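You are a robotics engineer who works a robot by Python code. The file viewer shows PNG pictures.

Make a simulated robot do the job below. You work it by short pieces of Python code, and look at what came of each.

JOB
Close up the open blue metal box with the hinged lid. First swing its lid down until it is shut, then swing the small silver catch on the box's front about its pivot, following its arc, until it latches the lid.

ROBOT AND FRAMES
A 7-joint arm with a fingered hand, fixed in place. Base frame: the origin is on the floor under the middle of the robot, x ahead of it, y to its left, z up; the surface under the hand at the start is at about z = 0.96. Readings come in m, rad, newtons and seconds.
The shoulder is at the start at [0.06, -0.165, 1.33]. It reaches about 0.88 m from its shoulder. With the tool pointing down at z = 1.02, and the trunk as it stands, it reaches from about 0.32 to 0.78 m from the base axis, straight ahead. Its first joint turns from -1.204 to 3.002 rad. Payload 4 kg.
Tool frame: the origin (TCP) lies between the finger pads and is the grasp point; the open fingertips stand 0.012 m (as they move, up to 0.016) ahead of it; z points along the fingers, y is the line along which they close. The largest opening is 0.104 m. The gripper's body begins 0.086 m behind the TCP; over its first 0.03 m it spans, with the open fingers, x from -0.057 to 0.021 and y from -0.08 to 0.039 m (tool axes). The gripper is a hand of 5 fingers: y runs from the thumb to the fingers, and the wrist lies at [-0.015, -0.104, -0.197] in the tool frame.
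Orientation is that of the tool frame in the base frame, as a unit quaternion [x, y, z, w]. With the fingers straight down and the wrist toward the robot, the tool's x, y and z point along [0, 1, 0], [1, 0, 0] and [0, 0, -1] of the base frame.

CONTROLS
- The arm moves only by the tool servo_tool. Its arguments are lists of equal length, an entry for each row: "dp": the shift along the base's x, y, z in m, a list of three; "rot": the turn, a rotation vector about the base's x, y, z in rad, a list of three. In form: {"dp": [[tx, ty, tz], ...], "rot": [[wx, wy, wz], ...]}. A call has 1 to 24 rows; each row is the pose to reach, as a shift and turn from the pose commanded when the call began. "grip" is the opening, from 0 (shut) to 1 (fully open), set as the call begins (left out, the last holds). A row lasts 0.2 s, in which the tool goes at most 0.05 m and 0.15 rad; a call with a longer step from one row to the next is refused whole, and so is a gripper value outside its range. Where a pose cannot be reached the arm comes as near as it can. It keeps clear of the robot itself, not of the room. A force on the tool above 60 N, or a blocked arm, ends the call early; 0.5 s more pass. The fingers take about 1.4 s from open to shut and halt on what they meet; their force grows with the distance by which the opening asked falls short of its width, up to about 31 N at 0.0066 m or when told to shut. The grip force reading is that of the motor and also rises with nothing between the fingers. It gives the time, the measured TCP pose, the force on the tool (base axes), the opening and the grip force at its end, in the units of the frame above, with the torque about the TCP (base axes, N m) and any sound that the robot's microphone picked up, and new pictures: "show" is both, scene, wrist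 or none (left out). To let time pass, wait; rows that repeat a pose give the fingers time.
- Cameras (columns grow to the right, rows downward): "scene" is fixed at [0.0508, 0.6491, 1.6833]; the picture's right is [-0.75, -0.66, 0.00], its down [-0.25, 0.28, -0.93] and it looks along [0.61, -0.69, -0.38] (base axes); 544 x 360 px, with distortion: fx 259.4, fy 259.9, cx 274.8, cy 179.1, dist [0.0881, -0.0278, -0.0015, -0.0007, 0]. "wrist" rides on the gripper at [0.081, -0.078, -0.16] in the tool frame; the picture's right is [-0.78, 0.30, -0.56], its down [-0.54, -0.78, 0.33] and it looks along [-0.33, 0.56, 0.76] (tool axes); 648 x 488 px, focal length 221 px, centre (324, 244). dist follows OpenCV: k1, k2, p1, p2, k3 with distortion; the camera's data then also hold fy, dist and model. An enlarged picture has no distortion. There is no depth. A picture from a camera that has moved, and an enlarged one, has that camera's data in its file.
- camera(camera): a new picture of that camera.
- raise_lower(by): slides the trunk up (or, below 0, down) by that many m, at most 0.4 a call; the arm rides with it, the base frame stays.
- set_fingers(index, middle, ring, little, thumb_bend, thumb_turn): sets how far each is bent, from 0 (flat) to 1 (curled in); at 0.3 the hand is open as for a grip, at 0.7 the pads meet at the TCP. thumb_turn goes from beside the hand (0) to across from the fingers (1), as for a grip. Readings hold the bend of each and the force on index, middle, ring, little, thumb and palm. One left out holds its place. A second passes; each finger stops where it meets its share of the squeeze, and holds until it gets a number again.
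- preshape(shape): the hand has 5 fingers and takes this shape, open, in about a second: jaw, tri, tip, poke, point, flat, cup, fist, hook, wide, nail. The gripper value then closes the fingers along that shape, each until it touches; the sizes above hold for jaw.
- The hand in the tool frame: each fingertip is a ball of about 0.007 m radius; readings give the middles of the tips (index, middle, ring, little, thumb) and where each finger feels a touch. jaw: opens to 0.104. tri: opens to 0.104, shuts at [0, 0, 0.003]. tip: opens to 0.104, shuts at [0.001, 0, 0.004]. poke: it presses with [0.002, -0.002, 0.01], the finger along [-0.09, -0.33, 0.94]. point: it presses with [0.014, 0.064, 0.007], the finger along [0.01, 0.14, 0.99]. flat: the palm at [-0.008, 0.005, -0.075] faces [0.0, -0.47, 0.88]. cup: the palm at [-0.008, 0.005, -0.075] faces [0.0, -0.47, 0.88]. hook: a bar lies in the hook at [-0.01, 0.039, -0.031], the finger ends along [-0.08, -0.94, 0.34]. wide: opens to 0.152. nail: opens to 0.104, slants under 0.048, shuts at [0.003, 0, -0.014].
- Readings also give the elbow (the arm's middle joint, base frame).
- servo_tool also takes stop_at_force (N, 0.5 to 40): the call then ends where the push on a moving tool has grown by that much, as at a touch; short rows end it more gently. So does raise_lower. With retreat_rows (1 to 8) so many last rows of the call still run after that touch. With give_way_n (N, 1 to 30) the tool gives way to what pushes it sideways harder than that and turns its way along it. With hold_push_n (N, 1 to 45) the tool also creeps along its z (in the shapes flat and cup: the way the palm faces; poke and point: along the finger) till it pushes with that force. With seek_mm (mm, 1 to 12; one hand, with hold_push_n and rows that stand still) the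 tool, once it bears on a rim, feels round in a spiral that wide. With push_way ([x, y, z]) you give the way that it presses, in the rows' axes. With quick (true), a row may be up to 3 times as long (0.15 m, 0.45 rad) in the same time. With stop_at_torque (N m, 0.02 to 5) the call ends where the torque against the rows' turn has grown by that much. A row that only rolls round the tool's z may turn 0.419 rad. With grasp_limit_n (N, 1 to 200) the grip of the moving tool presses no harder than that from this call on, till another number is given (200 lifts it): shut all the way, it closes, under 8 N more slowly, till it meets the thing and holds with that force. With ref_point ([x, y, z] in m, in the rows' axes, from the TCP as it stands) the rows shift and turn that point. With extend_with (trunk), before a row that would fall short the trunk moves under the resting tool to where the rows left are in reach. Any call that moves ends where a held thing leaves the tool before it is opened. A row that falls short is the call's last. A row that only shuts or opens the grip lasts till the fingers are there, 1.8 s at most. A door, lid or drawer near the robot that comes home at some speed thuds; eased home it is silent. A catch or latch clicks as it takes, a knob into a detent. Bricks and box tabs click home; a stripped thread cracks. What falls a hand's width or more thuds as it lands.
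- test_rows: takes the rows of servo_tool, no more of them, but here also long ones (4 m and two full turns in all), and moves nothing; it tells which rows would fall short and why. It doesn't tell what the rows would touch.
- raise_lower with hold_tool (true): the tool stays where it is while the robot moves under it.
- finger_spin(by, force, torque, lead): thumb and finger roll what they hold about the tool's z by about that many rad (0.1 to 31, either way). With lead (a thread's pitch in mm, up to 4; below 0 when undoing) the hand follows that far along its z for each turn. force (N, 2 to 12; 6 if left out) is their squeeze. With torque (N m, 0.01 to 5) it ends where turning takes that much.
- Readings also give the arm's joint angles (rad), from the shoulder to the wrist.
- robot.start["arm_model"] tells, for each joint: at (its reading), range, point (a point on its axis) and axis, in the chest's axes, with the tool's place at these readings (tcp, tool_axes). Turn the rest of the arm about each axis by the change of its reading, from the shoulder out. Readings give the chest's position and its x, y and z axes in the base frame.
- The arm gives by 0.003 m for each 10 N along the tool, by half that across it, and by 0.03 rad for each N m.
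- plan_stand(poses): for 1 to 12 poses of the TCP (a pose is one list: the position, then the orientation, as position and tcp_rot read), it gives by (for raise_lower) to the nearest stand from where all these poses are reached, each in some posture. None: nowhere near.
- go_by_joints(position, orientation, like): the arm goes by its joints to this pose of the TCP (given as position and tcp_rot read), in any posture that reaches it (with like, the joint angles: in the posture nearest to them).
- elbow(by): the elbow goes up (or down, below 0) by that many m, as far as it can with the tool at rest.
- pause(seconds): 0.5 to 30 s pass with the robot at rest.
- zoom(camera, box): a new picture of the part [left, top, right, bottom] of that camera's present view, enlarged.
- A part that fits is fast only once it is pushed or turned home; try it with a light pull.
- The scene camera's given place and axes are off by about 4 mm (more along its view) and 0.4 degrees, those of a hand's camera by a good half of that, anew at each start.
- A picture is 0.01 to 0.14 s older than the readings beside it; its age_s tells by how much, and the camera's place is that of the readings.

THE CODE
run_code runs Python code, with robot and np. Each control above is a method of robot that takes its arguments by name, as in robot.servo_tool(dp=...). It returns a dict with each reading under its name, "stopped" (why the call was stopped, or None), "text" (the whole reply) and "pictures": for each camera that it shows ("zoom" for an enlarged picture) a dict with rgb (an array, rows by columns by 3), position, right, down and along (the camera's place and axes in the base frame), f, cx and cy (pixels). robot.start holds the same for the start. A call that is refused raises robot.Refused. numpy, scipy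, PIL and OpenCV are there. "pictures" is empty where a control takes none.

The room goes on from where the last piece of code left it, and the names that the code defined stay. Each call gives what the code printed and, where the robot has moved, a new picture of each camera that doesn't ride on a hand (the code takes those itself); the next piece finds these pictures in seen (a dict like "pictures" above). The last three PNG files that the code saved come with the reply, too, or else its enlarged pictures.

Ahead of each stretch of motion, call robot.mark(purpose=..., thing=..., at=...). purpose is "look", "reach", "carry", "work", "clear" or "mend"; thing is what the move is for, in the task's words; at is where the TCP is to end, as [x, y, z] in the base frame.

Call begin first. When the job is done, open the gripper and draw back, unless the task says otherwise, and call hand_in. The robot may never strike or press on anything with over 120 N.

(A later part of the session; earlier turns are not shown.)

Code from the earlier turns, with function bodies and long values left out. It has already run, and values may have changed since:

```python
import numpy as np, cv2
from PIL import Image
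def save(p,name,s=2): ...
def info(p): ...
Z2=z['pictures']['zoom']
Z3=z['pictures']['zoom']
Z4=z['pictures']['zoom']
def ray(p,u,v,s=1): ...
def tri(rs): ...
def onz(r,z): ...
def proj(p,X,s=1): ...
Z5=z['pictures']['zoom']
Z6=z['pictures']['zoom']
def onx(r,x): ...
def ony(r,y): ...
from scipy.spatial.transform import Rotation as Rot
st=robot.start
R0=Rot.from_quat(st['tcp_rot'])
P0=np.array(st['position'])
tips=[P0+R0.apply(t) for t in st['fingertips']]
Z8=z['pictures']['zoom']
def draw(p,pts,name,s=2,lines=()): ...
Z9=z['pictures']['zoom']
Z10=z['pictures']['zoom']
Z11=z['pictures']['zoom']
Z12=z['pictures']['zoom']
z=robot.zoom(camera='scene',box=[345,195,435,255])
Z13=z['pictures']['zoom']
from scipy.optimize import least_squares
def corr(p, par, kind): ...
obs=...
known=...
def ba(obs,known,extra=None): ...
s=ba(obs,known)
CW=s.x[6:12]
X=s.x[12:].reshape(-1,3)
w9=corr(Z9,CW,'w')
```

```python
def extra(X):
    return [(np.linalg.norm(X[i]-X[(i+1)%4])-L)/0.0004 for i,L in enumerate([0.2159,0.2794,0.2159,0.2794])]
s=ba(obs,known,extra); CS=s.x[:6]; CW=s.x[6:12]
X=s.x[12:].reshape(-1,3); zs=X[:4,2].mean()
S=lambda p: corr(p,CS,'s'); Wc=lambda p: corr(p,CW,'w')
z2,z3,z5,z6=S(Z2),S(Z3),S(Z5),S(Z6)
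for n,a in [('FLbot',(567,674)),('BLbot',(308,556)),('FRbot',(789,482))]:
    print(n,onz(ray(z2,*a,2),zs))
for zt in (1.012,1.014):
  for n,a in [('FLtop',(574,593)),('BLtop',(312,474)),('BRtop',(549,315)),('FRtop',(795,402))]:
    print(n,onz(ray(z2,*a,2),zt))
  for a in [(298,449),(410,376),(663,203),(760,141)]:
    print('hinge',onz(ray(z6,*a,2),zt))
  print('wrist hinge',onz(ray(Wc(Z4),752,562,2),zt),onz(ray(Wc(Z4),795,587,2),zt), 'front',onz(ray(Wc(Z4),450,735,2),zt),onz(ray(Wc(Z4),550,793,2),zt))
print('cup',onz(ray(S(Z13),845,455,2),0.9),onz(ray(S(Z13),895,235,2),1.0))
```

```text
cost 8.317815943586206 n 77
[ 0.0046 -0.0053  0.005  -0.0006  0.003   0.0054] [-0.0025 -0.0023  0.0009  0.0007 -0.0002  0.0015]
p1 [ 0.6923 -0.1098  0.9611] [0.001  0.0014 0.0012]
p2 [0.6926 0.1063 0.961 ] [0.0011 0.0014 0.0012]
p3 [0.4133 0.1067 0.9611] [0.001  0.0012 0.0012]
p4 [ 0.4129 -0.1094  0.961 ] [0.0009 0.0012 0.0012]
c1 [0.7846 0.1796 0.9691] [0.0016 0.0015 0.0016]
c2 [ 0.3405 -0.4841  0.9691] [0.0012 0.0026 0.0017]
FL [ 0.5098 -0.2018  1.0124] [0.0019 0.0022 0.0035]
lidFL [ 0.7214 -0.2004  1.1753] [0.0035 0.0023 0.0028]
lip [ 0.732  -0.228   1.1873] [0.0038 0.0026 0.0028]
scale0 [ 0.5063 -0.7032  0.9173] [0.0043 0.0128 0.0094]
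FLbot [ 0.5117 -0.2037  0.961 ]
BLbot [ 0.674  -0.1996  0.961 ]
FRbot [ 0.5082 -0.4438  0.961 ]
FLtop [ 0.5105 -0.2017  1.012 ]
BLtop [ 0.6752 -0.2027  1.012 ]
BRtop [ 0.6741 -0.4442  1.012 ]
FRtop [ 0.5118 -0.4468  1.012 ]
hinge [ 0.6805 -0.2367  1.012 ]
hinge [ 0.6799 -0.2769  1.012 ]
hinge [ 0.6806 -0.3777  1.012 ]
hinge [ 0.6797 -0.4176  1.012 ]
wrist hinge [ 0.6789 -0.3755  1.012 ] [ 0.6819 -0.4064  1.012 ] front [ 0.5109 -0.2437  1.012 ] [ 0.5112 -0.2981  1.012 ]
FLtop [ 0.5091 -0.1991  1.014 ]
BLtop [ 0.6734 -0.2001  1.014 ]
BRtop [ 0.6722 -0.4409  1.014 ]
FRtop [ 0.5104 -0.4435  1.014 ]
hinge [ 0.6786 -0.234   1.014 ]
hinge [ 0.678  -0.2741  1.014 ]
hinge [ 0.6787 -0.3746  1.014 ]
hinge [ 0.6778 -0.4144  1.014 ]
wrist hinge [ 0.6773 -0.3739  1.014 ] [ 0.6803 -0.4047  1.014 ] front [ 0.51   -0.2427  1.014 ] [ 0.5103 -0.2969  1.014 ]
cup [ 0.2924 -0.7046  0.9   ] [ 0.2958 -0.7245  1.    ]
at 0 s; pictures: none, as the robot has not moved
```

```python
xf=0.510
for n,a in [('Ltop',(318,312)),('Lbot',(309,378)),('Rtop',(435,211))]:
    print(n,onx(ray(z3,*a,2),xf))
yL=onx(ray(z3,318,312,2),xf)[1]; yR=onx(ray(z3,435,211,2),xf)[1]
for n,a in [('Ltopfront',(386,338)),('Lbotfront',(384,405))]:
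    print(n,ony(ray(z3,*a,2),yL))
yl=yL-0.003; yr=yR+0.003
for n,a in [('plate tip L',(658,514)),('plate tip L under',(658,522)),('plate base L',(392,398)),('tooth top L',(592,420)),('tooth bot L',(592,478))]:
    print(n,ony(ray(z3,*a,2),yl))
for n,a in [('plate tip R',(754,420)),('plate base R',(486,308)),('tooth top R',(690,331)),('tooth bot R',(696,395)),('hub top R',(470,252))]:
    print(n,ony(ray(z3,*a,2),yr))
for n,a in [('rim FL',(186,422)),('top FL',(92,425))]:
    print(n,ony(ray(z5,*a,2),-0.2015))
for n,a in [('rim BL',(198,497)),('top BL',(98,474))]:
    print(n,ony(ray(z6,*a,2),-0.2015))
for n,a in [('lip base',(262,372)),('lip tip',(256,318)),('lip tip back',(233,318))]:
    print(n,ony(ray(z5,*a,2),-0.226))
print('lipR',onx(ray(z5,765,67,2),0.7265))
# hand joints in the tool frame
z8=S(Z8)
def tool(X): return R0.inv().apply(X-P0)
for n,a,yy in [('thumb IP',(872,500),0.010),('thumb tip',(917,612),0),('thumb mid top',(850,320),0),('thumb big',(790,100),0),('idx DIP',(231,370),0.014),('idx PIP',(286,252),0.016),('idx base',(395,60),0.008),('mid PIP',(237,163),-0.002)]:
    print(n,tool(ony(ray(z8,*a,2),P0[1]+yy)))
def ori(th,yaw=0):
    th=np.radians(th)
    y=np.array([np.cos(th),0,np.sin(th)]); z=np.array([np.sin(th),0,-np.cos(th)]); x=np.cross(y,z)
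    return Rot.from_rotvec([0,0,np.radians(yaw)])*Rot.from_matrix(np.array([x,y,z]).T)
def rows_to(poses,P,R):
    return dict(dp=[list(map(float,np.array(p)-P)) for p,r in poses],rot=[list(map(float,(r*R.inv()).as_rotvec())) for p,r in poses])
poses=[([0.66,-0.26,1.26],ori(15)),([0.73,-0.26,1.16],ori(15)),([0.66,-0.26,1.18],ori(20)),([0.56,-0.26,1.14],ori(38)),([0.515,-0.26,1.028],ori(55)),([0.475,-0.325,1.025],ori(58)),([0.52,-0.325,1.085],ori(58))]
print(robot.test_rows(**rows_to(poses,P0,R0))['text'])
```

```text
Ltop [ 0.51   -0.3073  0.9897]
Lbot [ 0.51   -0.3065  0.978 ]
Rtop [ 0.51   -0.3446  0.9894]
Ltopfront [ 0.4985 -0.3073  0.9901]
Lbotfront [ 0.4977 -0.3073  0.9783]
plate tip L [ 0.4537 -0.3103  0.9774]
plate tip L under [ 0.4536 -0.3103  0.976 ]
plate base L [ 0.4979 -0.3103  0.9779]
tooth top L [ 0.4657 -0.3103  0.9887]
tooth bot L [ 0.4646 -0.3103  0.9788]
plate tip R [ 0.4536 -0.3416  0.9778]
plate base R [ 0.4985 -0.3416  0.9781]
tooth top R [ 0.4653 -0.3416  0.9887]
tooth bot R [ 0.4632 -0.3416  0.978 ]
hub top R [ 0.5021 -0.3416  0.9868]
rim FL [ 0.7231 -0.2015  1.1755]
top FL [ 0.7479 -0.2015  1.1673]
rim BL [ 0.6807 -0.2015  1.0167]
top BL [ 0.7071 -0.2015  1.0114]
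lip base [ 0.7226 -0.226   1.1784]
lip tip [ 0.7245 -0.226   1.1901]
lip tip back [ 0.7305 -0.226   1.1884]
lipR [ 0.7265 -0.4176  1.1881]
thumb IP [ 0.0099 -0.0534 -0.0192]
thumb tip [-0.0002 -0.0589  0.0015]
thumb mid top [ 0.     -0.0425 -0.0427]
thumb big [ 0.0001 -0.0289 -0.0752]
idx DIP [ 0.0142  0.0525 -0.0126]
idx PIP [ 0.0162  0.0436 -0.0363]
idx base [ 0.0083  0.032  -0.0697]
mid PIP [-0.0017  0.0631 -0.0418]
would fall short: row 4, 5 (row 4: joint 5 at its end (1 is at the shoulder); short by 0.033 m and 0.105 rad; another posture of the arm reaches the last pose; with extend_with the robot looks for a place from which the rows are in reach)
fingertips at the last pose, as now bent (base frame): [[0.552, -0.318, 1.133], [0.553, -0.335, 1.133], [0.55, -0.352, 1.135], [0.532, -0.367, 1.144], [0.489, -0.324, 1.034]]
at 0 s; pictures: scene
```

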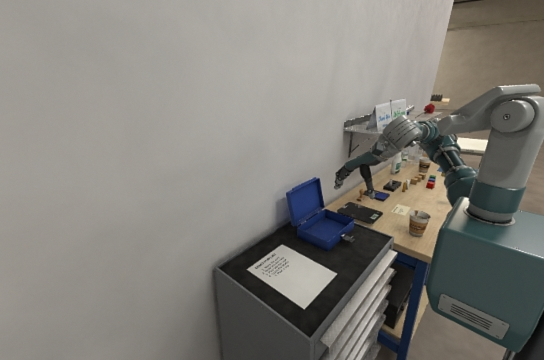

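```python
am=st['arm_model']; q0=np.array(am['at']); PT=np.array(am['point']); AX=np.array(am['axis']); AX/=np.linalg.norm(AX,axis=1)[:,None]
RNG=np.array(am['range'])
Rch=np.array(st['chest axes']).T; Pch=np.array(st['chest position'])
T0=np.array(am['tool_axes']).T
def fk(q,dz=0):
    R=np.eye(3); t=np.zeros(3); pts=[]
    for i in range(7):
        pts.append(R@PT[i]+t)
        Ri=Rot.from_rotvec(AX[i]*(q[i]-q0[i])).as_matrix()
        t=R@(PT[i]-Ri@PT[i])+t; R=R@Ri
    p=R@np.array(am['tcp'])+t
    W=lambda x: Rch@x+Pch+[0,0,dz]
    return W(p),Rot.from_matrix(Rch@R@T0),np.array([W(x) for x in pts])
def ik(p,r,qi,dz=0,w=0.002,ez=None):
    def f(q):
        P,R,pts=fk(q,dz)
        e=[*(P-p)*10,*(R*r.inv()).as_rotvec()*2,*((q-qi)*w)]
        if ez is not None: e.append((pts[3,2]-ez)*1)
        return e
    s=least_squares(f,np.clip(qi,RNG[:,0]+1e-3,RNG[:,1]-1e-3),bounds=(RNG[:,0],RNG[:,1]))
    P,R,pts=fk(s.x,dz); return s.x,np.linalg.norm(P-p),pts
print(fk(q0)[0],fk(q0)[2])
for dz in (0,-0.1,-0.2):
    q=q0.copy(); print('dz',dz)
    for p,r in poses:
        q,e,pts=ik(np.array(p),r,q,dz); print(np.round(q,2),round(e,4),np.round(pts[3],2),np.round(pts[5],2))
```

```text
[ 0.3718 -0.0822  1.3295] [[ 0.0604 -0.0941  1.3297]
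 [ 0.0603 -0.1641  1.3297]
 [ 0.1151 -0.2419  1.3665]
 [ 0.2531 -0.4109  1.4636]
 [ 0.2678 -0.3117  1.4927]
 [ 0.2671 -0.0968  1.5267]
 [ 0.3002 -0.0969  1.4828]]
dz 0
[ 1.83  1.04 -1.64  1.68 -2.02  1.   -2.36] 0.0 [ 0.24 -0.45  1.38] [ 0.51 -0.27  1.42]
[ 1.64  0.89 -1.69  1.41 -2.11  0.76 -2.35] 0.0 [ 0.29 -0.41  1.34] [ 0.58 -0.27  1.32]
[ 1.64  1.1  -1.66  1.78 -2.33  0.83 -2.14] 0.0 [ 0.23 -0.46  1.34] [ 0.49 -0.27  1.33]
[ 0.08  0.76 -0.01  2.22 -2.86  0.91 -2.58] 0.0 [ 0.1  -0.4   1.09] [ 0.36 -0.27  1.23]
[-0.34  0.37  0.15  2.04 -2.86  0.13 -3.  ] 0.0024 [-0.02 -0.29  1.02] [ 0.29 -0.28  1.06]
[-0.5   0.47  0.26  2.01 -2.81 -0.09 -2.93] 0.0 [-0.07 -0.32  1.06] [ 0.25 -0.34  1.04]
[-0.34  0.52  0.27  2.06 -2.79  0.13 -2.9 ] 0.0 [-0.02 -0.34  1.05] [ 0.3  -0.34  1.1 ]
dz -0.1
[ 1.97  0.97 -1.55  1.55 -1.87  1.17 -2.5 ] 0.0 [ 0.25 -0.43  1.31] [ 0.51 -0.27  1.42]
[ 1.77  0.87 -1.61  1.36 -1.96  0.93 -2.5 ] 0.0 [ 0.29 -0.41  1.28] [ 0.58 -0.27  1.32]
[ 1.81  1.07 -1.58  1.73 -2.1   0.98 -2.32] 0.0 [ 0.23 -0.45  1.27] [ 0.49 -0.27  1.33]
[ 1.63  1.43 -1.63  2.27 -2.79  0.86 -1.8 ] 0.0 [ 0.13 -0.5   1.23] [ 0.36 -0.27  1.23]
[-0.24  0.37  0.23  2.28 -2.86  0.47 -2.98] 0.0 [ 0.   -0.29  0.92] [ 0.29 -0.27  1.06]
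[-0.49  0.53  0.41  2.25 -2.71  0.21 -2.91] 0.0 [-0.06 -0.34  0.97] [ 0.25 -0.34  1.04]
[-0.25  0.61  0.38  2.25 -2.7   0.43 -2.85] 0.0 [ 0.01 -0.37  0.96] [ 0.3  -0.34  1.1 ]
dz -0.2
[ 2.1   0.84 -1.49  1.32 -1.77  1.32 -2.65] 0.0 [ 0.27 -0.4   1.25] [ 0.51 -0.27  1.42]
[ 1.91  0.79 -1.54  1.22 -1.84  1.09 -2.65] 0.0 [ 0.3  -0.39  1.22] [ 0.58 -0.27  1.32]
[ 1.96  0.99 -1.52  1.59 -1.93  1.13 -2.47] 0.0 [ 0.25 -0.44  1.21] [ 0.49 -0.27  1.33]
[ 1.86  1.39 -1.52  2.21 -2.4   0.97 -2.06] 0.0 [ 0.14 -0.5   1.15] [ 0.36 -0.27  1.23]
[ 2.58  1.89 -2.57  2.41 -2.86  0.6  -2.06] 0.0271 [ 0.02 -0.49  1.04] [ 0.29 -0.32  1.1 ]
[ 2.63  2.34 -2.57  2.41 -2.86  0.44 -2.45] 0.0017 [-0.04 -0.42  0.92] [ 0.25 -0.34  1.04]
[ 2.73  2.01 -2.57  2.33 -2.86  0.55 -2.18] 0.0054 [ 0.02 -0.48  1.  ] [ 0.29 -0.35  1.11]
at 0 s; pictures: none, as the robot has not moved
```

```python
def plan_test(th,yaw,yl=-0.26):
    ps=[([0.66,yl,1.26],ori(0,yaw)),([0.70,yl,1.16],ori(0,yaw)),([0.63,yl,1.17],ori(th*0.3,yaw)),([0.54,yl,1.12],ori(th*0.65,yaw)),([0.503,yl,1.005],ori(th,yaw)),([0.44,-0.30,0.99],ori(th,yaw)),([0.46,-0.325,0.978],ori(th,yaw)),([0.495,-0.325,1.035],ori(th,yaw))]
    return robot.test_rows(**rows_to(ps,P0,R0))['text'].split('\n')[0]
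for th in (30,35,40,45,50):
    for yaw in (-15,0,15):
        print(th,yaw,plan_test(th,yaw)[:200])
```

```text
30 -15 would fall short: row 5, 6, 7, 8 (row 5: joint 5 at its end (1 is at the shoulder); short by 0.092 m and 0.14 rad; another posture of the arm reaches the last pose; with extend_with the robot looks fo
30 0 every row is in reach
30 15 every row is in reach
35 -15 would fall short: row 5, 6, 7, 8 (row 5: joint 5 at its end (1 is at the shoulder); short by 0.109 m and 0.192 rad; another posture of the arm reaches the last pose; with extend_with the robot looks f
35 0 would fall short: row 5 (row 5: joint 5 at its end (1 is at the shoulder); short by 0.104 m and 0.175 rad; another posture of the arm reaches the last pose; with extend_with the robot looks for a plac
35 15 every row is in reach
40 -15 would fall short: row 4, 5, 6, 7, 8 (row 4: joint 5 at its end (1 is at the shoulder); short by 0.006 m and 0.017 rad; another posture of the arm reaches the last pose; with extend_with the robot look
40 0 every row is in reach
40 15 every row is in reach
45 -15 would fall short: row 4, 5, 6, 7, 8 (row 4: joint 5 at its end (1 is at the shoulder); short by 0.02 m and 0.052 rad; another posture of the arm reaches the last pose; with extend_with the robot looks
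45 0 would fall short: row 4, 5 (row 4: joint 5 at its end (1 is at the shoulder); short by 0.01 m and 0.035 rad; another posture of the arm reaches the last pose; with extend_with the robot looks for a pl
45 15 every row is in reach
50 -15 would fall short: row 4, 5, 6, 7, 8 (row 4: joint 5 at its end (1 is at the shoulder); short by 0.032 m and 0.087 rad; another posture of the arm reaches the last pose; with extend_with the robot look
50 0 would fall short: row 4, 5 (row 4: joint 5 at its end (1 is at the shoulder); short by 0.02 m and 0.052 rad; another posture of the arm reaches the last pose; with extend_with the robot looks for a pl
50 15 every row is in reach
at 0 s; pictures: scene
```

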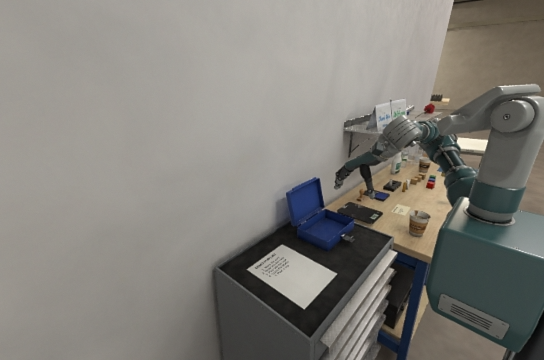

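```python
def path(th,yaw,yl=-0.26):
    return [([0.66,yl,1.26],ori(0,yaw)),([0.70,yl,1.16],ori(0,yaw)),([0.63,yl,1.17],ori(th*0.3,yaw)),([0.54,yl,1.12],ori(th*0.65,yaw)),([0.503,yl,1.005],ori(th,yaw)),([0.44,-0.30,0.99],ori(th,yaw)),([0.46,-0.325,0.978],ori(th,yaw)),([0.495,-0.325,1.035],ori(th,yaw))]
def ik2(p,r,qi,dz):
    mid=RNG.mean(1); half=(RNG[:,1]-RNG[:,0])/2
    def f(q):
        P,R,pts=fk(q,dz)
        return [*(P-p)*30,*(R*r.inv()).as_rotvec()*6,*((q-qi)*0.01),*(0.05*((q-mid)/half)**4)]
    s=least_squares(f,np.clip(qi,RNG[:,0]+1e-3,RNG[:,1]-1e-3),bounds=(RNG[:,0],RNG[:,1]))
    P,R,pts=fk(s.x,dz); return s.x,np.linalg.norm(P-p),pts
for name,qs in (('same',q0),('flip',np.array([1.83,1.04,-1.64,1.68,1.12,-1.0,0.78]))):
  for dz in (0,-0.12,-0.22):
    for yaw in ((0,15) if name=='same' else (0,)):
      q=qs.copy(); print(name,'dz',dz,'yaw',yaw)
      for p,r in path(38,yaw):
        q,e,pts=ik2(np.array(p),r,q,dz); print('  ',np.round(q,2),round(e,4),np.round(pts[3],2),np.round(pts[5],2))
```

```text
same dz 0 yaw 0
   [ 1.87  0.91 -1.64  1.44 -1.75  1.2  -2.57] 0.0 [ 0.28 -0.42  1.39] [ 0.56 -0.27  1.46]
   [ 1.7   0.83 -1.7   1.31 -1.81  1.   -2.57] 0.0 [ 0.3  -0.4   1.36] [ 0.6  -0.27  1.36]
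   [ 1.66  1.11 -1.65  1.8  -2.15  0.95 -2.25] 0.0 [ 0.23 -0.46  1.34] [ 0.49 -0.27  1.34]
   [ 0.62  1.33 -0.79  2.22 -2.75  0.91 -2.  ] 0.0 [ 0.13 -0.49  1.26] [ 0.36 -0.27  1.26]
   [-0.29  0.37  0.16  2.14 -2.86  0.56 -3.  ] 0.0 [-0.01 -0.29  1.02] [ 0.3  -0.28  1.1 ]
   [-0.57  0.5   0.27  2.18 -2.82  0.36 -2.88] 0.0 [-0.08 -0.33  1.07] [ 0.24 -0.31  1.08]
   [-0.52  0.58  0.25  2.07 -2.79  0.3  -2.86] 0.0 [-0.06 -0.36  1.08] [ 0.26 -0.34  1.07]
   [-0.4   0.68  0.25  2.13 -2.78  0.48 -2.76] 0.0 [-0.02 -0.38  1.08] [ 0.29 -0.34  1.13]
same dz 0 yaw 15
   [ 1.8   0.92 -1.54  1.37 -1.61  1.18 -2.93] 0.0 [ 0.28 -0.42  1.38] [ 0.56 -0.3   1.46]
   [ 1.64  0.85 -1.6   1.24 -1.63  0.97 -2.98] 0.0 [ 0.3  -0.41  1.35] [ 0.6  -0.3   1.36]
   [ 1.7   1.15 -1.7   1.72 -1.85  0.76 -2.69] 0.0 [ 0.22 -0.47  1.35] [ 0.5  -0.31  1.34]
   [ 1.01  1.46 -1.22  2.12 -2.51  0.52 -2.23] 0.0 [ 0.11 -0.5   1.31] [ 0.37 -0.32  1.26]
   [-0.34  0.88  0.    2.04 -2.7   0.25 -2.76] 0.0 [ 0.01 -0.43  1.12] [ 0.31 -0.33  1.1 ]
   [-0.7   0.92  0.22  2.07 -2.64  0.05 -2.78] 0.0 [-0.05 -0.44  1.16] [ 0.25 -0.37  1.08]
   [-0.63  1.    0.15  1.95 -2.61 -0.03 -2.76] 0.0 [-0.03 -0.45  1.17] [ 0.27 -0.39  1.07]
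   [-0.56  1.11  0.2   2.   -2.56  0.09 -2.68] 0.0 [-0.   -0.47  1.19] [ 0.3  -0.39  1.13]
same dz -0.12 yaw 0
   [ 2.06  0.78 -1.62  1.22 -1.62  1.38 -2.7 ] 0.0 [ 0.29 -0.39  1.33] [ 0.56 -0.27  1.46]
   [ 1.88  0.78 -1.65  1.21 -1.69  1.2  -2.68] 0.0 [ 0.3  -0.39  1.29] [ 0.6  -0.27  1.36]
   [ 1.91  1.07 -1.63  1.72 -1.91  1.13 -2.41] 0.0 [ 0.23 -0.45  1.27] [ 0.49 -0.27  1.34]
   [ 1.61  1.41 -1.45  2.24 -2.34  1.01 -2.09] 0.0 [ 0.13 -0.5   1.22] [ 0.36 -0.27  1.26]
   [-0.17  0.69  0.16  2.37 -2.86  0.89 -2.65] 0.0 [ 0.04 -0.38  0.95] [ 0.3  -0.27  1.1 ]
   [-0.56  0.69  0.45  2.44 -2.72  0.68 -2.7 ] 0.0 [-0.06 -0.39  0.98] [ 0.24 -0.31  1.08]
   [-0.54  0.76  0.44  2.33 -2.7   0.59 -2.69] 0.0 [-0.05 -0.4   0.99] [ 0.26 -0.34  1.07]
   [-0.38  0.95  0.42  2.32 -2.65  0.73 -2.54] 0.0 [ 0.01 -0.45  1.03] [ 0.29 -0.34  1.13]
same dz -0.12 yaw 15
   [ 1.96  0.8  -1.44  1.16 -1.57  1.41 -3.  ] 0.0013 [ 0.29 -0.39  1.31] [ 0.56 -0.3   1.46]
   [ 1.83  0.8  -1.56  1.16 -1.57  1.17 -3.  ] 0.0021 [ 0.3  -0.39  1.27] [ 0.6  -0.3   1.36]
   [ 1.85  1.1  -1.55  1.64 -1.68  1.02 -2.8 ] 0.0 [ 0.23 -0.46  1.26] [ 0.5  -0.31  1.34]
   [ 1.63  1.48 -1.48  2.14 -2.03  0.73 -2.52] 0.0 [ 0.11 -0.5   1.21] [ 0.37 -0.32  1.26]
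   [ 2.28  1.72 -2.57  2.25 -2.86  0.33 -2.02] 0.0115 [ 0.04 -0.5   1.17] [ 0.31 -0.34  1.12]
   [ 2.15  2.05 -2.46  2.31 -2.61  0.22 -2.52] 0.0 [-0.05 -0.47  1.12] [ 0.25 -0.37  1.08]
   [ 2.17  1.99 -2.49  2.19 -2.56  0.13 -2.54] 0.0 [-0.04 -0.48  1.13] [ 0.27 -0.39  1.07]
   [ 2.    1.82 -2.21  2.17 -2.55  0.19 -2.35] 0.0 [ 0.   -0.5   1.17] [ 0.3  -0.39  1.13]
same dz -0.22 yaw 0
   [ 2.2   0.6  -1.62  0.87 -1.54  1.52 -2.87] 0.0 [ 0.3  -0.34  1.28] [ 0.56 -0.27  1.46]
   [ 2.03  0.66 -1.63  0.99 -1.6   1.35 -2.81] 0.0 [ 0.31 -0.36  1.23] [ 0.6  -0.27  1.36]
   [ 2.09  0.97 -1.6   1.55 -1.76  1.27 -2.53] 0.0 [ 0.24 -0.43  1.21] [ 0.49 -0.27  1.34]
   [ 1.94  1.34 -1.48  2.14 -2.06  1.17 -2.25] 0.0 [ 0.15 -0.49  1.15] [ 0.36 -0.27  1.26]
   [ 1.76  1.58 -1.81  2.44 -2.86  0.88 -1.76] 0.0003 [ 0.08 -0.5   1.11] [ 0.3  -0.28  1.1 ]
   [ 2.07  1.96 -2.09  2.51 -2.69  0.69 -2.12] 0.0055 [-0.03 -0.49  1.05] [ 0.24 -0.32  1.08]
   [ 2.09  1.94 -2.14  2.44 -2.75  0.63 -2.1 ] 0.0 [-0.03 -0.49  1.05] [ 0.26 -0.34  1.07]
   [ 1.81  1.76 -1.72  2.35 -2.56  0.69 -2.07] 0.0 [ 0.02 -0.5   1.1 ] [ 0.29 -0.34  1.13]
same dz -0.22 yaw 15
   [ 2.12  0.67 -1.44  0.96 -1.57  1.52 -3.  ] 0.011 [ 0.3  -0.36  1.26] [ 0.54 -0.29  1.45]
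   [ 1.97  0.71 -1.51  1.03 -1.57  1.33 -3.  ] 0.008 [ 0.31 -0.37  1.22] [ 0.59 -0.29  1.35]
   [ 1.98  0.99 -1.46  1.47 -1.59  1.23 -2.88] 0.0 [ 0.24 -0.44  1.19] [ 0.5  -0.31  1.34]
   [ 1.86  1.4  -1.41  2.05 -1.78  0.96 -2.64] 0.0 [ 0.13 -0.5   1.13] [ 0.37 -0.32  1.26]
   [ 1.7   1.68 -1.74  2.33 -2.6   0.45 -2.1 ] 0.0 [ 0.04 -0.5   1.1 ] [ 0.31 -0.33  1.1 ]
   [ 1.6   1.96 -1.7   2.4  -2.39  0.27 -2.38] 0.0 [-0.05 -0.49  1.1 ] [ 0.25 -0.37  1.08]
   [ 1.52  1.91 -1.68  2.29 -2.37  0.18 -2.41] 0.0 [-0.03 -0.49  1.11] [ 0.27 -0.39  1.07]
   [ 0.94  1.86 -1.    2.21 -2.22  0.18 -2.35] 0.0 [ 0.   -0.49  1.17] [ 0.3  -0.39  1.13]
flip dz 0 yaw 0
   [ 1.77  0.91 -1.5   1.44  1.33 -1.26  0.56] 0.0 [ 0.28 -0.42  1.38] [ 0.56 -0.27  1.46]
   [ 1.52  0.83 -1.4   1.31  1.19 -1.12  0.53] 0.0 [ 0.3  -0.4   1.32] [ 0.6  -0.27  1.36]
   [ 1.38  1.1  -1.29  1.8   0.94 -1.06  0.8 ] 0.0 [ 0.23 -0.46  1.3 ] [ 0.49 -0.27  1.34]
   [ 1.01  1.39 -1.22  2.22  0.36 -0.87  1.27] 0.0 [ 0.13 -0.49  1.29] [ 0.36 -0.27  1.26]
   [ 0.36  1.31 -1.08  2.14 -0.65 -0.85  1.9 ] 0.0 [ 0.11 -0.49  1.24] [ 0.3  -0.27  1.1 ]
   [ 0.09  1.49 -1.02  2.18 -0.92 -0.9   2.2 ] 0.0 [ 0.07 -0.5   1.29] [ 0.24 -0.31  1.08]
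   [-0.06  1.46 -0.82  2.08 -0.95 -0.79  2.25] 0.0 [ 0.07 -0.5   1.28] [ 0.26 -0.34  1.07]
   [-0.02  1.52 -0.68  2.13 -0.71 -0.71  2.1 ] 0.0 [ 0.08 -0.5   1.3 ] [ 0.29 -0.34  1.13]
flip dz -0.12 yaw 0
   [ 2.02  0.78 -1.55  1.22  1.48 -1.41  0.44] 0.0 [ 0.29 -0.39  1.32] [ 0.56 -0.27  1.46]
   [ 1.79  0.78 -1.48  1.21  1.36 -1.27  0.45] 0.0 [ 0.31 -0.39  1.27] [ 0.6  -0.27  1.36]
   [ 1.74  1.06 -1.39  1.72  1.18 -1.21  0.7 ] 0.0 [ 0.24 -0.45  1.24] [ 0.49 -0.27  1.34]
   [ 1.46  1.4  -1.29  2.24  0.8  -1.03  1.03] 0.0 [ 0.14 -0.5   1.21] [ 0.36 -0.27  1.26]
   [ 0.89  1.51 -1.33  2.37 -0.23 -0.86  1.71] 0.0 [ 0.09 -0.5   1.19] [ 0.3  -0.27  1.1 ]
   [ 0.79  1.76 -1.44  2.44 -0.57 -0.78  2.02] 0.0 [ 0.03 -0.5   1.24] [ 0.24 -0.31  1.08]
   [ 0.8   1.73 -1.43  2.33 -0.61 -0.7   2.08] 0.0 [ 0.04 -0.5   1.24] [ 0.26 -0.34  1.07]
   [ 0.86  1.73 -1.24  2.32 -0.21 -0.61  1.79] 0.0 [ 0.04 -0.5   1.24] [ 0.29 -0.34  1.13]
flip dz -0.22 yaw 0
   [ 2.19  0.6  -1.59  0.87  1.57 -1.53  0.27] 0.0 [ 0.3  -0.34  1.28] [ 0.56 -0.27  1.46]
   [ 1.99  0.66 -1.54  0.99  1.48 -1.38  0.33] 0.0 [ 0.32 -0.36  1.22] [ 0.6  -0.27  1.36]
   [ 1.99  0.97 -1.46  1.55  1.33 -1.33  0.6 ] 0.0 [ 0.25 -0.43  1.2 ] [ 0.49 -0.27  1.34]
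   [ 1.8   1.33 -1.33  2.14  1.08 -1.2   0.88] 0.0 [ 0.16 -0.49  1.14] [ 0.36 -0.27  1.26]
   [ 1.31  1.58 -1.37  2.44  0.27 -0.88  1.4 ] 0.0 [ 0.08 -0.5   1.11] [ 0.3  -0.27  1.1 ]
   [ 1.45  1.89 -1.6   2.51  0.22 -0.61  1.39] 0.0055 [-0.03 -0.49  1.12] [ 0.24 -0.32  1.08]
   [ 1.25  1.87 -1.48  2.44  0.06 -0.57  1.55] 0.0 [-0.02 -0.49  1.14] [ 0.26 -0.34  1.07]
   [ 1.2   1.78 -1.18  2.35  0.48 -0.62  1.25] 0.0 [ 0.01 -0.5   1.14] [ 0.29 -0.34  1.13]
at 0 s; pictures: none, as the robot has not moved
```

```python
def path2(th,yaw,yl=-0.26,thc=-3):
    return [([0.66,yl,1.26],ori(0,yaw)),([0.72,yl,1.16],ori(0,yaw)),([0.63,yl,1.17],ori(th*0.3,yaw)),([0.54,yl,1.12],ori(th*0.65,yaw)),([0.503,yl,1.005],ori(th,yaw)),([0.35,-0.30,1.04],ori(thc,yaw)),([0.35,-0.315,0.95],ori(thc,yaw)),([0.385,-0.315,1.01],ori(thc,yaw))]
for dz in (0,-0.1,-0.2):
  for th,yaw in ((20,0),(20,10),(10,0)):
      q=q0.copy(); print('dz',dz,'th',th,'yaw',yaw)
      for p,r in path2(th,yaw):
        q,e,pts=ik2(np.array(p),r,q,dz); print('  ',np.round(q,2),round(e,4),np.round(pts[3],2),np.round(pts[5],2))
for th,yaw in ((20,0),(20,10),(10,0)):
    print(robot.test_rows(**rows_to(path2(th,yaw),P0,R0))['text'].split('\n')[0])
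```

```text
dz 0 th 20 yaw 0
   [ 1.87  0.91 -1.64  1.44 -1.75  1.2  -2.57] 0.0 [ 0.28 -0.42  1.39] [ 0.56 -0.27  1.46]
   [ 1.69  0.77 -1.69  1.2  -1.78  0.98 -2.63] 0.0 [ 0.32 -0.39  1.36] [ 0.62 -0.27  1.36]
   [ 1.7   1.07 -1.67  1.73 -2.02  1.01 -2.34] 0.0 [ 0.24 -0.45  1.35] [ 0.51 -0.27  1.36]
   [ 1.38  1.34 -1.49  2.13 -2.4   0.96 -2.08] 0.0 [ 0.16 -0.49  1.31] [ 0.39 -0.27  1.29]
   [-0.1   0.9  -0.16  2.16 -2.86  0.91 -2.42] 0.0 [ 0.06 -0.43  1.12] [ 0.34 -0.27  1.15]
   [-0.69  1.08  0.53  2.45 -2.3   1.22 -2.55] 0.0 [-0.02 -0.47  1.2 ] [ 0.26 -0.31  1.24]
   [-0.75  1.1   0.29  2.28 -2.51  0.93 -2.5 ] 0.0 [-0.03 -0.47  1.21] [ 0.26 -0.33  1.15]
   [-0.64  1.24  0.36  2.3  -2.33  1.04 -2.46] 0.0 [ 0.01 -0.49  1.24] [ 0.29 -0.33  1.21]
dz 0 th 20 yaw 10
   [ 1.83  0.92 -1.59  1.4  -1.65  1.17 -2.81] 0.0 [ 0.28 -0.42  1.39] [ 0.56 -0.29  1.46]
   [ 1.65  0.78 -1.63  1.16 -1.66  0.96 -2.9 ] 0.0 [ 0.31 -0.39  1.35] [ 0.62 -0.29  1.36]
   [ 1.71  1.09 -1.68  1.69 -1.86  0.9  -2.61] 0.0 [ 0.23 -0.46  1.35] [ 0.51 -0.3   1.36]
   [ 1.43  1.38 -1.54  2.09 -2.25  0.78 -2.33] 0.0 [ 0.14 -0.49  1.32] [ 0.4  -0.3   1.29]
   [-0.09  1.1  -0.24  2.11 -2.7   0.68 -2.46] 0.0 [ 0.07 -0.47  1.17] [ 0.34 -0.3   1.15]
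   [ 0.37  1.86 -0.9   2.41 -2.33  0.57 -2.2 ] 0.0 [ 0.04 -0.49  1.41] [ 0.26 -0.33  1.24]
   [ 0.73  1.66 -1.46  2.24 -2.63  0.53 -2.13] 0.0 [ 0.05 -0.5   1.34] [ 0.26 -0.35  1.15]
   [ 0.49  1.7  -1.    2.26 -2.27  0.62 -2.36] 0.0 [ 0.06 -0.5   1.36] [ 0.3  -0.35  1.21]
dz 0 th 10 yaw 0
   [ 1.87  0.91 -1.64  1.44 -1.75  1.2  -2.57] 0.0 [ 0.28 -0.42  1.39] [ 0.56 -0.27  1.46]
   [ 1.69  0.77 -1.69  1.2  -1.78  0.98 -2.63] 0.0 [ 0.32 -0.39  1.36] [ 0.62 -0.27  1.36]
   [ 1.71  1.05 -1.67  1.68 -1.95  1.04 -2.38] 0.0 [ 0.25 -0.45  1.35] [ 0.52 -0.27  1.36]
   [ 1.49  1.29 -1.56  2.07 -2.23  1.02 -2.17] 0.0 [ 0.17 -0.49  1.32] [ 0.41 -0.27  1.3 ]
   [ 0.7   1.3  -1.09  2.12 -2.7   0.88 -1.99] 0.0 [ 0.14 -0.49  1.25] [ 0.37 -0.27  1.18]
   [ 0.78  1.78 -1.24  2.45 -2.39  0.8  -2.07] 0.0 [ 0.03 -0.5   1.37] [ 0.26 -0.31  1.24]
   [ 0.82  1.64 -1.55  2.28 -2.75  0.68 -1.88] 0.0 [ 0.06 -0.5   1.33] [ 0.26 -0.33  1.15]
   [ 0.8   1.66 -1.29  2.3  -2.4   0.77 -2.12] 0.0 [ 0.06 -0.5   1.34] [ 0.29 -0.33  1.21]
dz -0.1 th 20 yaw 0
   [ 2.03  0.81 -1.62  1.26 -1.64  1.36 -2.68] 0.0 [ 0.28 -0.4   1.34] [ 0.56 -0.27  1.46]
   [ 1.84  0.73 -1.65  1.12 -1.69  1.15 -2.72] 0.0 [ 0.32 -0.38  1.3 ] [ 0.62 -0.27  1.36]
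   [ 1.89  1.03 -1.63  1.66 -1.84  1.17 -2.45] 0.0 [ 0.24 -0.45  1.29] [ 0.51 -0.27  1.36]
   [ 1.71  1.33 -1.53  2.13 -2.11  1.11 -2.22] 0.0 [ 0.16 -0.49  1.24] [ 0.39 -0.27  1.29]
   [ 0.92  1.45 -1.16  2.3  -2.72  0.9  -1.9 ] 0.0 [ 0.11 -0.5   1.2 ] [ 0.34 -0.27  1.15]
   [ 0.7   1.96 -0.81  2.5  -1.9   0.86 -2.27] 0.0 [-0.   -0.48  1.33] [ 0.26 -0.31  1.24]
   [ 0.7   1.84 -1.15  2.43 -2.32  0.73 -2.12] 0.0 [ 0.02 -0.5   1.29] [ 0.26 -0.33  1.15]
   [ 0.34  1.92 -0.6   2.37 -2.01  0.74 -2.21] 0.0 [ 0.04 -0.49  1.34] [ 0.29 -0.33  1.21]
dz -0.1 th 20 yaw 10
   [ 1.98  0.82 -1.54  1.22 -1.57  1.35 -2.89] 0.0 [ 0.29 -0.4   1.33] [ 0.56 -0.29  1.46]
   [ 1.79  0.74 -1.57  1.07 -1.61  1.15 -2.96] 0.0 [ 0.32 -0.38  1.29] [ 0.62 -0.29  1.36]
   [ 1.86  1.05 -1.59  1.62 -1.72  1.1  -2.7 ] 0.0 [ 0.24 -0.45  1.28] [ 0.51 -0.3   1.36]
   [ 1.71  1.37 -1.53  2.08 -1.96  0.98 -2.48] 0.0 [ 0.15 -0.49  1.24] [ 0.4  -0.3   1.29]
   [ 1.03  1.51 -1.28  2.24 -2.58  0.66 -2.09] 0.0 [ 0.1  -0.5   1.21] [ 0.34 -0.3   1.15]
   [ 0.62  2.02 -0.78  2.45 -1.76  0.7  -2.55] 0.0 [-0.01 -0.48  1.35] [ 0.26 -0.33  1.24]
   [ 0.41  1.92 -0.92  2.39 -2.23  0.52 -2.29] 0.0 [ 0.03 -0.49  1.33] [ 0.26 -0.35  1.15]
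   [ 0.12  2.1  -0.52  2.33 -1.87  0.44 -2.41] 0.0 [ 0.06 -0.46  1.39] [ 0.3  -0.35  1.21]
dz -0.1 th 10 yaw 0
   [ 2.03  0.81 -1.62  1.26 -1.64  1.36 -2.68] 0.0 [ 0.28 -0.4   1.34] [ 0.56 -0.27  1.46]
   [ 1.84  0.73 -1.65  1.12 -1.69  1.15 -2.72] 0.0 [ 0.32 -0.38  1.3 ] [ 0.62 -0.27  1.36]
   [ 1.9   1.   -1.64  1.61 -1.79  1.21 -2.49] 0.0 [ 0.25 -0.44  1.29] [ 0.52 -0.27  1.36]
   [ 1.77  1.28 -1.57  2.05 -1.98  1.19 -2.29] 0.0 [ 0.18 -0.48  1.25] [ 0.41 -0.27  1.3 ]
   [ 1.31  1.4  -1.46  2.22 -2.4   0.98 -2.07] 0.0 [ 0.14 -0.5   1.21] [ 0.37 -0.27  1.18]
   [ 0.94  1.89 -0.98  2.5  -1.9   0.96 -2.32] 0.0 [-0.01 -0.49  1.29] [ 0.26 -0.31  1.24]
   [ 0.79  1.83 -1.22  2.43 -2.31  0.75 -2.14] 0.0 [ 0.02 -0.5   1.28] [ 0.26 -0.33  1.15]
   [ 0.37  1.91 -0.62  2.37 -2.01  0.76 -2.22] 0.0 [ 0.04 -0.49  1.33] [ 0.29 -0.33  1.21]
dz -0.2 th 20 yaw 0
   [ 2.18  0.65 -1.62  0.96 -1.55  1.49 -2.83] 0.0 [ 0.29 -0.35  1.29] [ 0.56 -0.27  1.46]
   [ 1.98  0.62 -1.62  0.91 -1.61  1.31 -2.84] 0.0 [ 0.32 -0.35  1.24] [ 0.62 -0.27  1.36]
   [ 2.07  0.94 -1.61  1.5  -1.7   1.32 -2.56] 0.0 [ 0.25 -0.43  1.23] [ 0.51 -0.27  1.36]
   [ 1.98  1.26 -1.53  2.02 -1.88  1.28 -2.34] 0.0 [ 0.17 -0.48  1.18] [ 0.39 -0.27  1.29]
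   [ 1.53  1.48 -1.43  2.32 -2.33  1.03 -2.08] 0.0 [ 0.11 -0.5   1.13] [ 0.34 -0.27  1.15]
   [ 1.22  1.8  -0.8   2.42 -1.56  1.33 -2.45] 0.0 [ 0.   -0.5   1.16] [ 0.26 -0.31  1.24]
   [ 0.81  1.97 -0.87  2.46 -1.82  0.87 -2.38] 0.0 [-0.02 -0.48  1.22] [ 0.26 -0.33  1.15]
   [ 0.67  1.89 -0.5   2.34 -1.62  1.05 -2.46] 0.0 [ 0.01 -0.49  1.22] [ 0.29 -0.33  1.21]
dz -0.2 th 20 yaw 10
   [ 2.1   0.66 -1.46  0.94 -1.57  1.52 -3.  ] 0.0019 [ 0.3  -0.36  1.27] [ 0.56 -0.29  1.46]
   [ 1.95  0.65 -1.55  0.92 -1.57  1.29 -3.  ] 0.0038 [ 0.32 -0.35  1.23] [ 0.61 -0.29  1.35]
   [ 2.01  0.96 -1.54  1.45 -1.61  1.28 -2.79] 0.0 [ 0.25 -0.43  1.22] [ 0.51 -0.3   1.36]
   [ 1.93  1.29 -1.48  1.97 -1.75  1.18 -2.57] 0.0 [ 0.17 -0.49  1.17] [ 0.4  -0.3   1.29]
   [ 1.51  1.53 -1.41  2.27 -2.16  0.84 -2.34] 0.0 [ 0.09 -0.5   1.13] [ 0.34 -0.3   1.15]
   [ 1.44  1.79 -1.    2.38 -1.49  1.32 -2.68] 0.0 [ 0.   -0.5   1.15] [ 0.26 -0.33  1.24]
   [ 0.92  1.96 -0.97  2.42 -1.68  0.84 -2.68] 0.0 [-0.02 -0.48  1.21] [ 0.26 -0.35  1.15]
   [ 0.94  1.81 -0.72  2.29 -1.54  1.1  -2.71] 0.0 [ 0.01 -0.5   1.18] [ 0.3  -0.35  1.21]
dz -0.2 th 10 yaw 0
   [ 2.18  0.65 -1.62  0.96 -1.55  1.49 -2.83] 0.0 [ 0.29 -0.35  1.29] [ 0.56 -0.27  1.46]
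   [ 1.98  0.62 -1.62  0.91 -1.61  1.31 -2.84] 0.0 [ 0.32 -0.35  1.24] [ 0.62 -0.27  1.36]
   [ 2.08  0.91 -1.62  1.44 -1.66  1.35 -2.6 ] 0.0 [ 0.26 -0.42  1.24] [ 0.52 -0.27  1.36]
   [ 2.02  1.2  -1.56  1.93 -1.78  1.35 -2.39] 0.0 [ 0.19 -0.47  1.19] [ 0.41 -0.27  1.3 ]
   [ 1.68  1.4  -1.51  2.22 -2.08  1.15 -2.21] 0.0 [ 0.14 -0.5   1.14] [ 0.37 -0.27  1.18]
   [ 1.32  1.78 -0.88  2.42 -1.57  1.36 -2.45] 0.0 [ 0.01 -0.5   1.16] [ 0.26 -0.31  1.24]
   [ 0.85  1.96 -0.9   2.46 -1.82  0.89 -2.39] 0.0 [-0.02 -0.48  1.21] [ 0.26 -0.33  1.15]
   [ 0.68  1.89 -0.5   2.34 -1.62  1.06 -2.46] 0.0 [ 0.01 -0.49  1.22] [ 0.29 -0.33  1.21]
every row is in reach
every row is in reach
every row is in reach
at 0 s; pictures: scene
```

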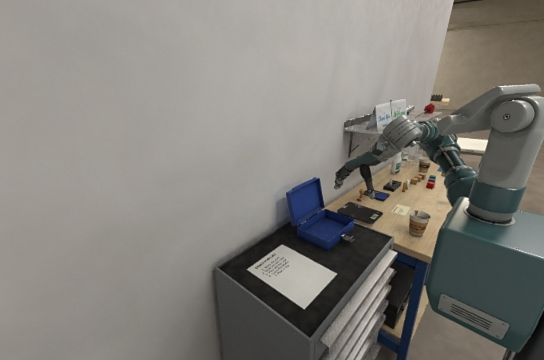

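```python
cur=dict(st)
def PR(r=None):
    r=r or cur; return np.array(r['position']),Rot.from_quat(r['tcp_rot'])
def wtips(r=None):
    r=r or cur; P,R=PR(r); return np.array([P+R.apply(t) for t in r['fingertips']])
def rep(r):
    global cur; cur=r
    P,R=PR(r); zz=R.apply([0,0,1])
    print('t',r['t'],'stopped',r['stopped'],'P',P,'th %.1f'%np.degrees(np.arctan2(zz[0],-zz[2])),'F',r['ft_force'],'T',r['torque'],'ff',r['finger forces'],'bend',r['bend'])
    print('q',r['joint angles'],'elbow',r['elbow']); print(wtips(r))
    known_keys={'stopped','t','position','tcp_rot','ft_force','torque','opening','finger_force','shape','bend','finger forces','fingertips','joint angles','elbow','trunk travel left (down, up)','chest position','chest axes','pictures','text'}
    ex={k:v for k,v in r.items() if k not in known_keys}
    if ex: print(ex)
def ease(n):
    t=np.arange(1,n+1)/n; return 0.5*t+0.5*(3*t**2-2*t**3)
def line(p1,r1,n,p0=None,r0=None):
    if p0 is None: p0,r0=PR()
    rv=(r1*r0.inv()).as_rotvec()
    return [(p0+(np.array(p1)-p0)*s,Rot.from_rotvec(rv*s)*r0) for s in ease(n)]
def go(poses,**kw):
    P,R=PR(); r=robot.servo_tool(**rows_to(poses,P,R),**kw); rep(r); return r
YL=-0.275
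tgt=[0.722,YL,1.355]
ps=line(tgt,ori(10),12)
print(robot.test_rows(**rows_to(ps,*PR()))['text'])
robot.mark(purpose='reach',thing='lid of the blue metal box',at=[0.727,YL,1.145])
r=go(ps,grip=0.5)
rA=r
WA=robot.camera(camera='wrist')['pictures']['wrist']; save(WA,'a.png',2)
```

```text
every row is in reach
fingertips at the last pose, as now bent (base frame): [[0.778, -0.268, 1.362], [0.779, -0.285, 1.362], [0.779, -0.302, 1.366], [0.773, -0.317, 1.384], [0.663, -0.274, 1.343]]
t 3.6 stopped None P [ 0.7208 -0.273   1.3534] th 10.1 F [0.3, -0.1, -0.7] T [0.0, 0.02, -0.01] ff [0.0, 0.0, 0.0, 0.0, 0.1, 0.0] bend [0.5, 0.5, 0.5, 0.5, 0.5, 1.0]
q [1.897, 0.782, -1.487, 1.182, -1.805, 1.19, -2.717] elbow [0.3021, -0.391, 1.4128]
[[ 0.7548 -0.2661  1.3553]
 [ 0.7544 -0.2841  1.354 ]
 [ 0.7541 -0.2991  1.3596]
 [ 0.7542 -0.3152  1.3718]
 [ 0.6897 -0.273   1.3446]]
{"joints allow a turn about the tool's z of": [1.571, -0.175]}
at 4 s; pictures: scene, a.png
```

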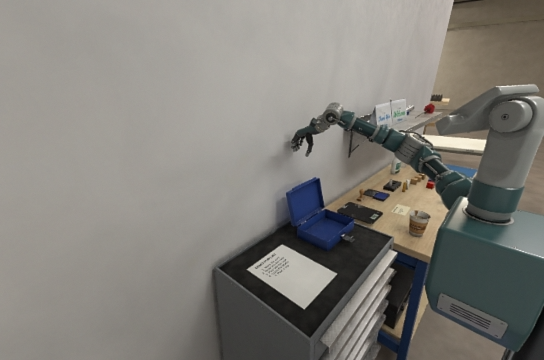

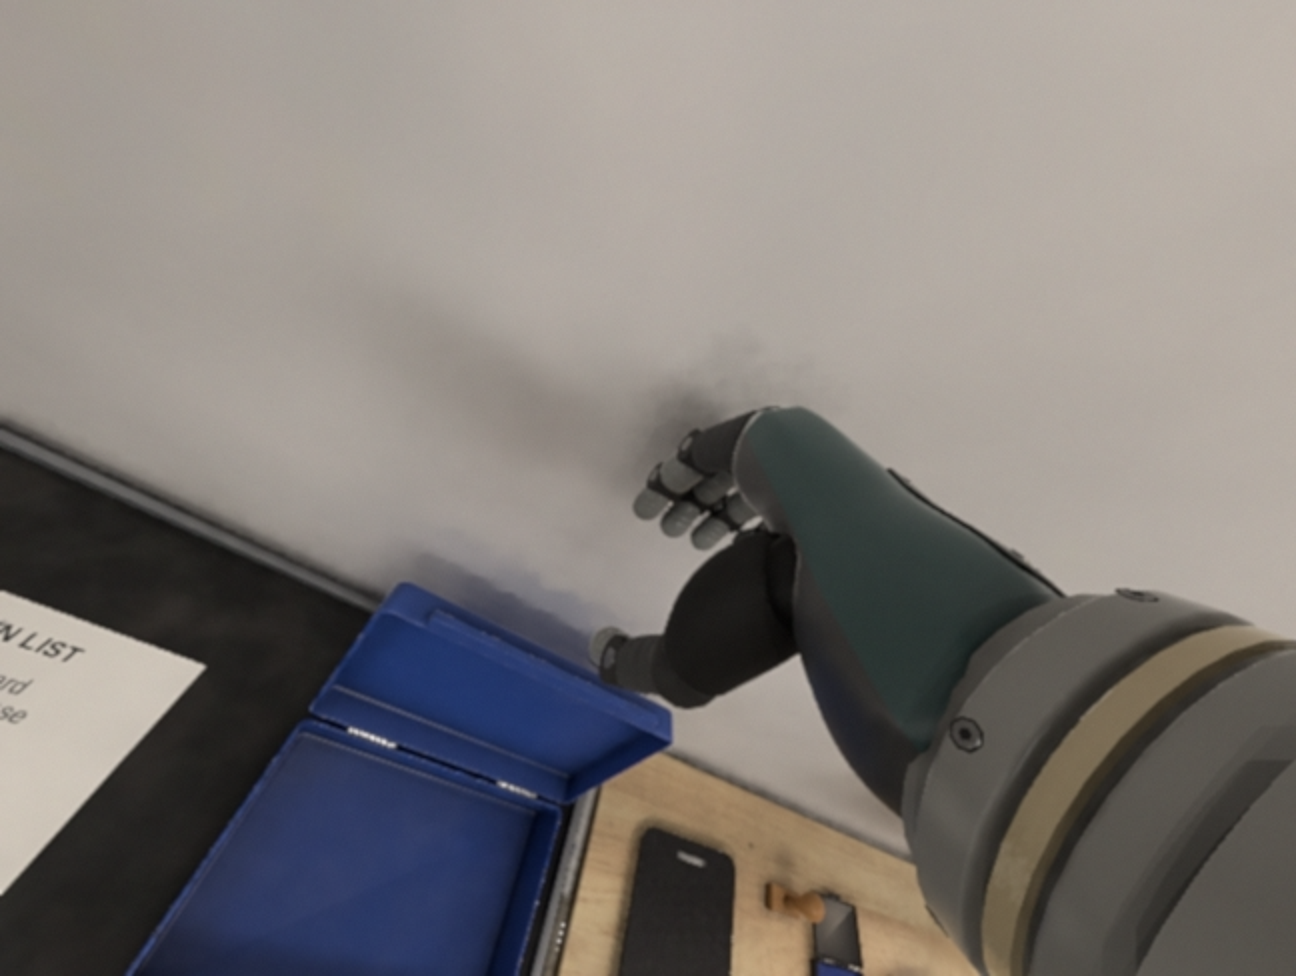

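```python
HG=np.array([0.6795,1.0125]); YB=(-0.200,-0.447)
def lidpt(phi,u,v,y):
    f=np.radians(phi); return np.array([HG[0]-u*np.cos(f)+v*np.sin(f),y,HG[1]+u*np.sin(f)+v*np.cos(f)])
def boxl(f,a,b,c):
    L=[]
    for i in (0,1):
        for j in (0,1):
            L+= [(f(a[0],b[i],c[j]),f(a[1],b[i],c[j])),(f(a[i],b[0],c[j]),f(a[i],b[1],c[j])),(f(a[i],b[j],c[0]),f(a[i],b[j],c[1]))]
    return L
PV=np.array([0.504,0.984])
def catchpt(al,r,n,y):
    f=np.radians(al); return np.array([PV[0]-r*np.cos(f)+n*np.sin(f),y,PV[1]+r*np.sin(f)+n*np.cos(f)])
def model(phi,al=0):
    L=boxl(lambda x,y,z:np.array([x,y,z]),(0.510,0.6755),YB,(0.961,1.0125))
    L+=boxl(lambda u,v,y:lidpt(phi,u,v,y),(0.004,0.1695),(0,0.027),YB)
    L+=boxl(lambda u,v,y:lidpt(phi,u,v,y),(0.1695,0.182),(0,0.006),(-0.226,-0.421))
    L+=boxl(lambda r,n,y:catchpt(al,r,n,y),(0.005,0.0504),(-0.008,-0.006),(-0.3103,-0.3416))
    return L
ZA=robot.zoom(camera='wrist',box=[130,270,350,435])['pictures']['zoom']
draw(Wc(ZA),[(t,0.007) for t in wtips()],'a.png',lines=model(105))
ZB=robot.zoom(camera='scene',box=[270,112,345,162])['pictures']['zoom']
draw(S(ZB),[(t,0.007) for t in wtips()],'b.png')
draw(z2,[],'c.png',lines=model(105))
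```

```text
at 4 s; pictures: a.png, b.png, c.png
```

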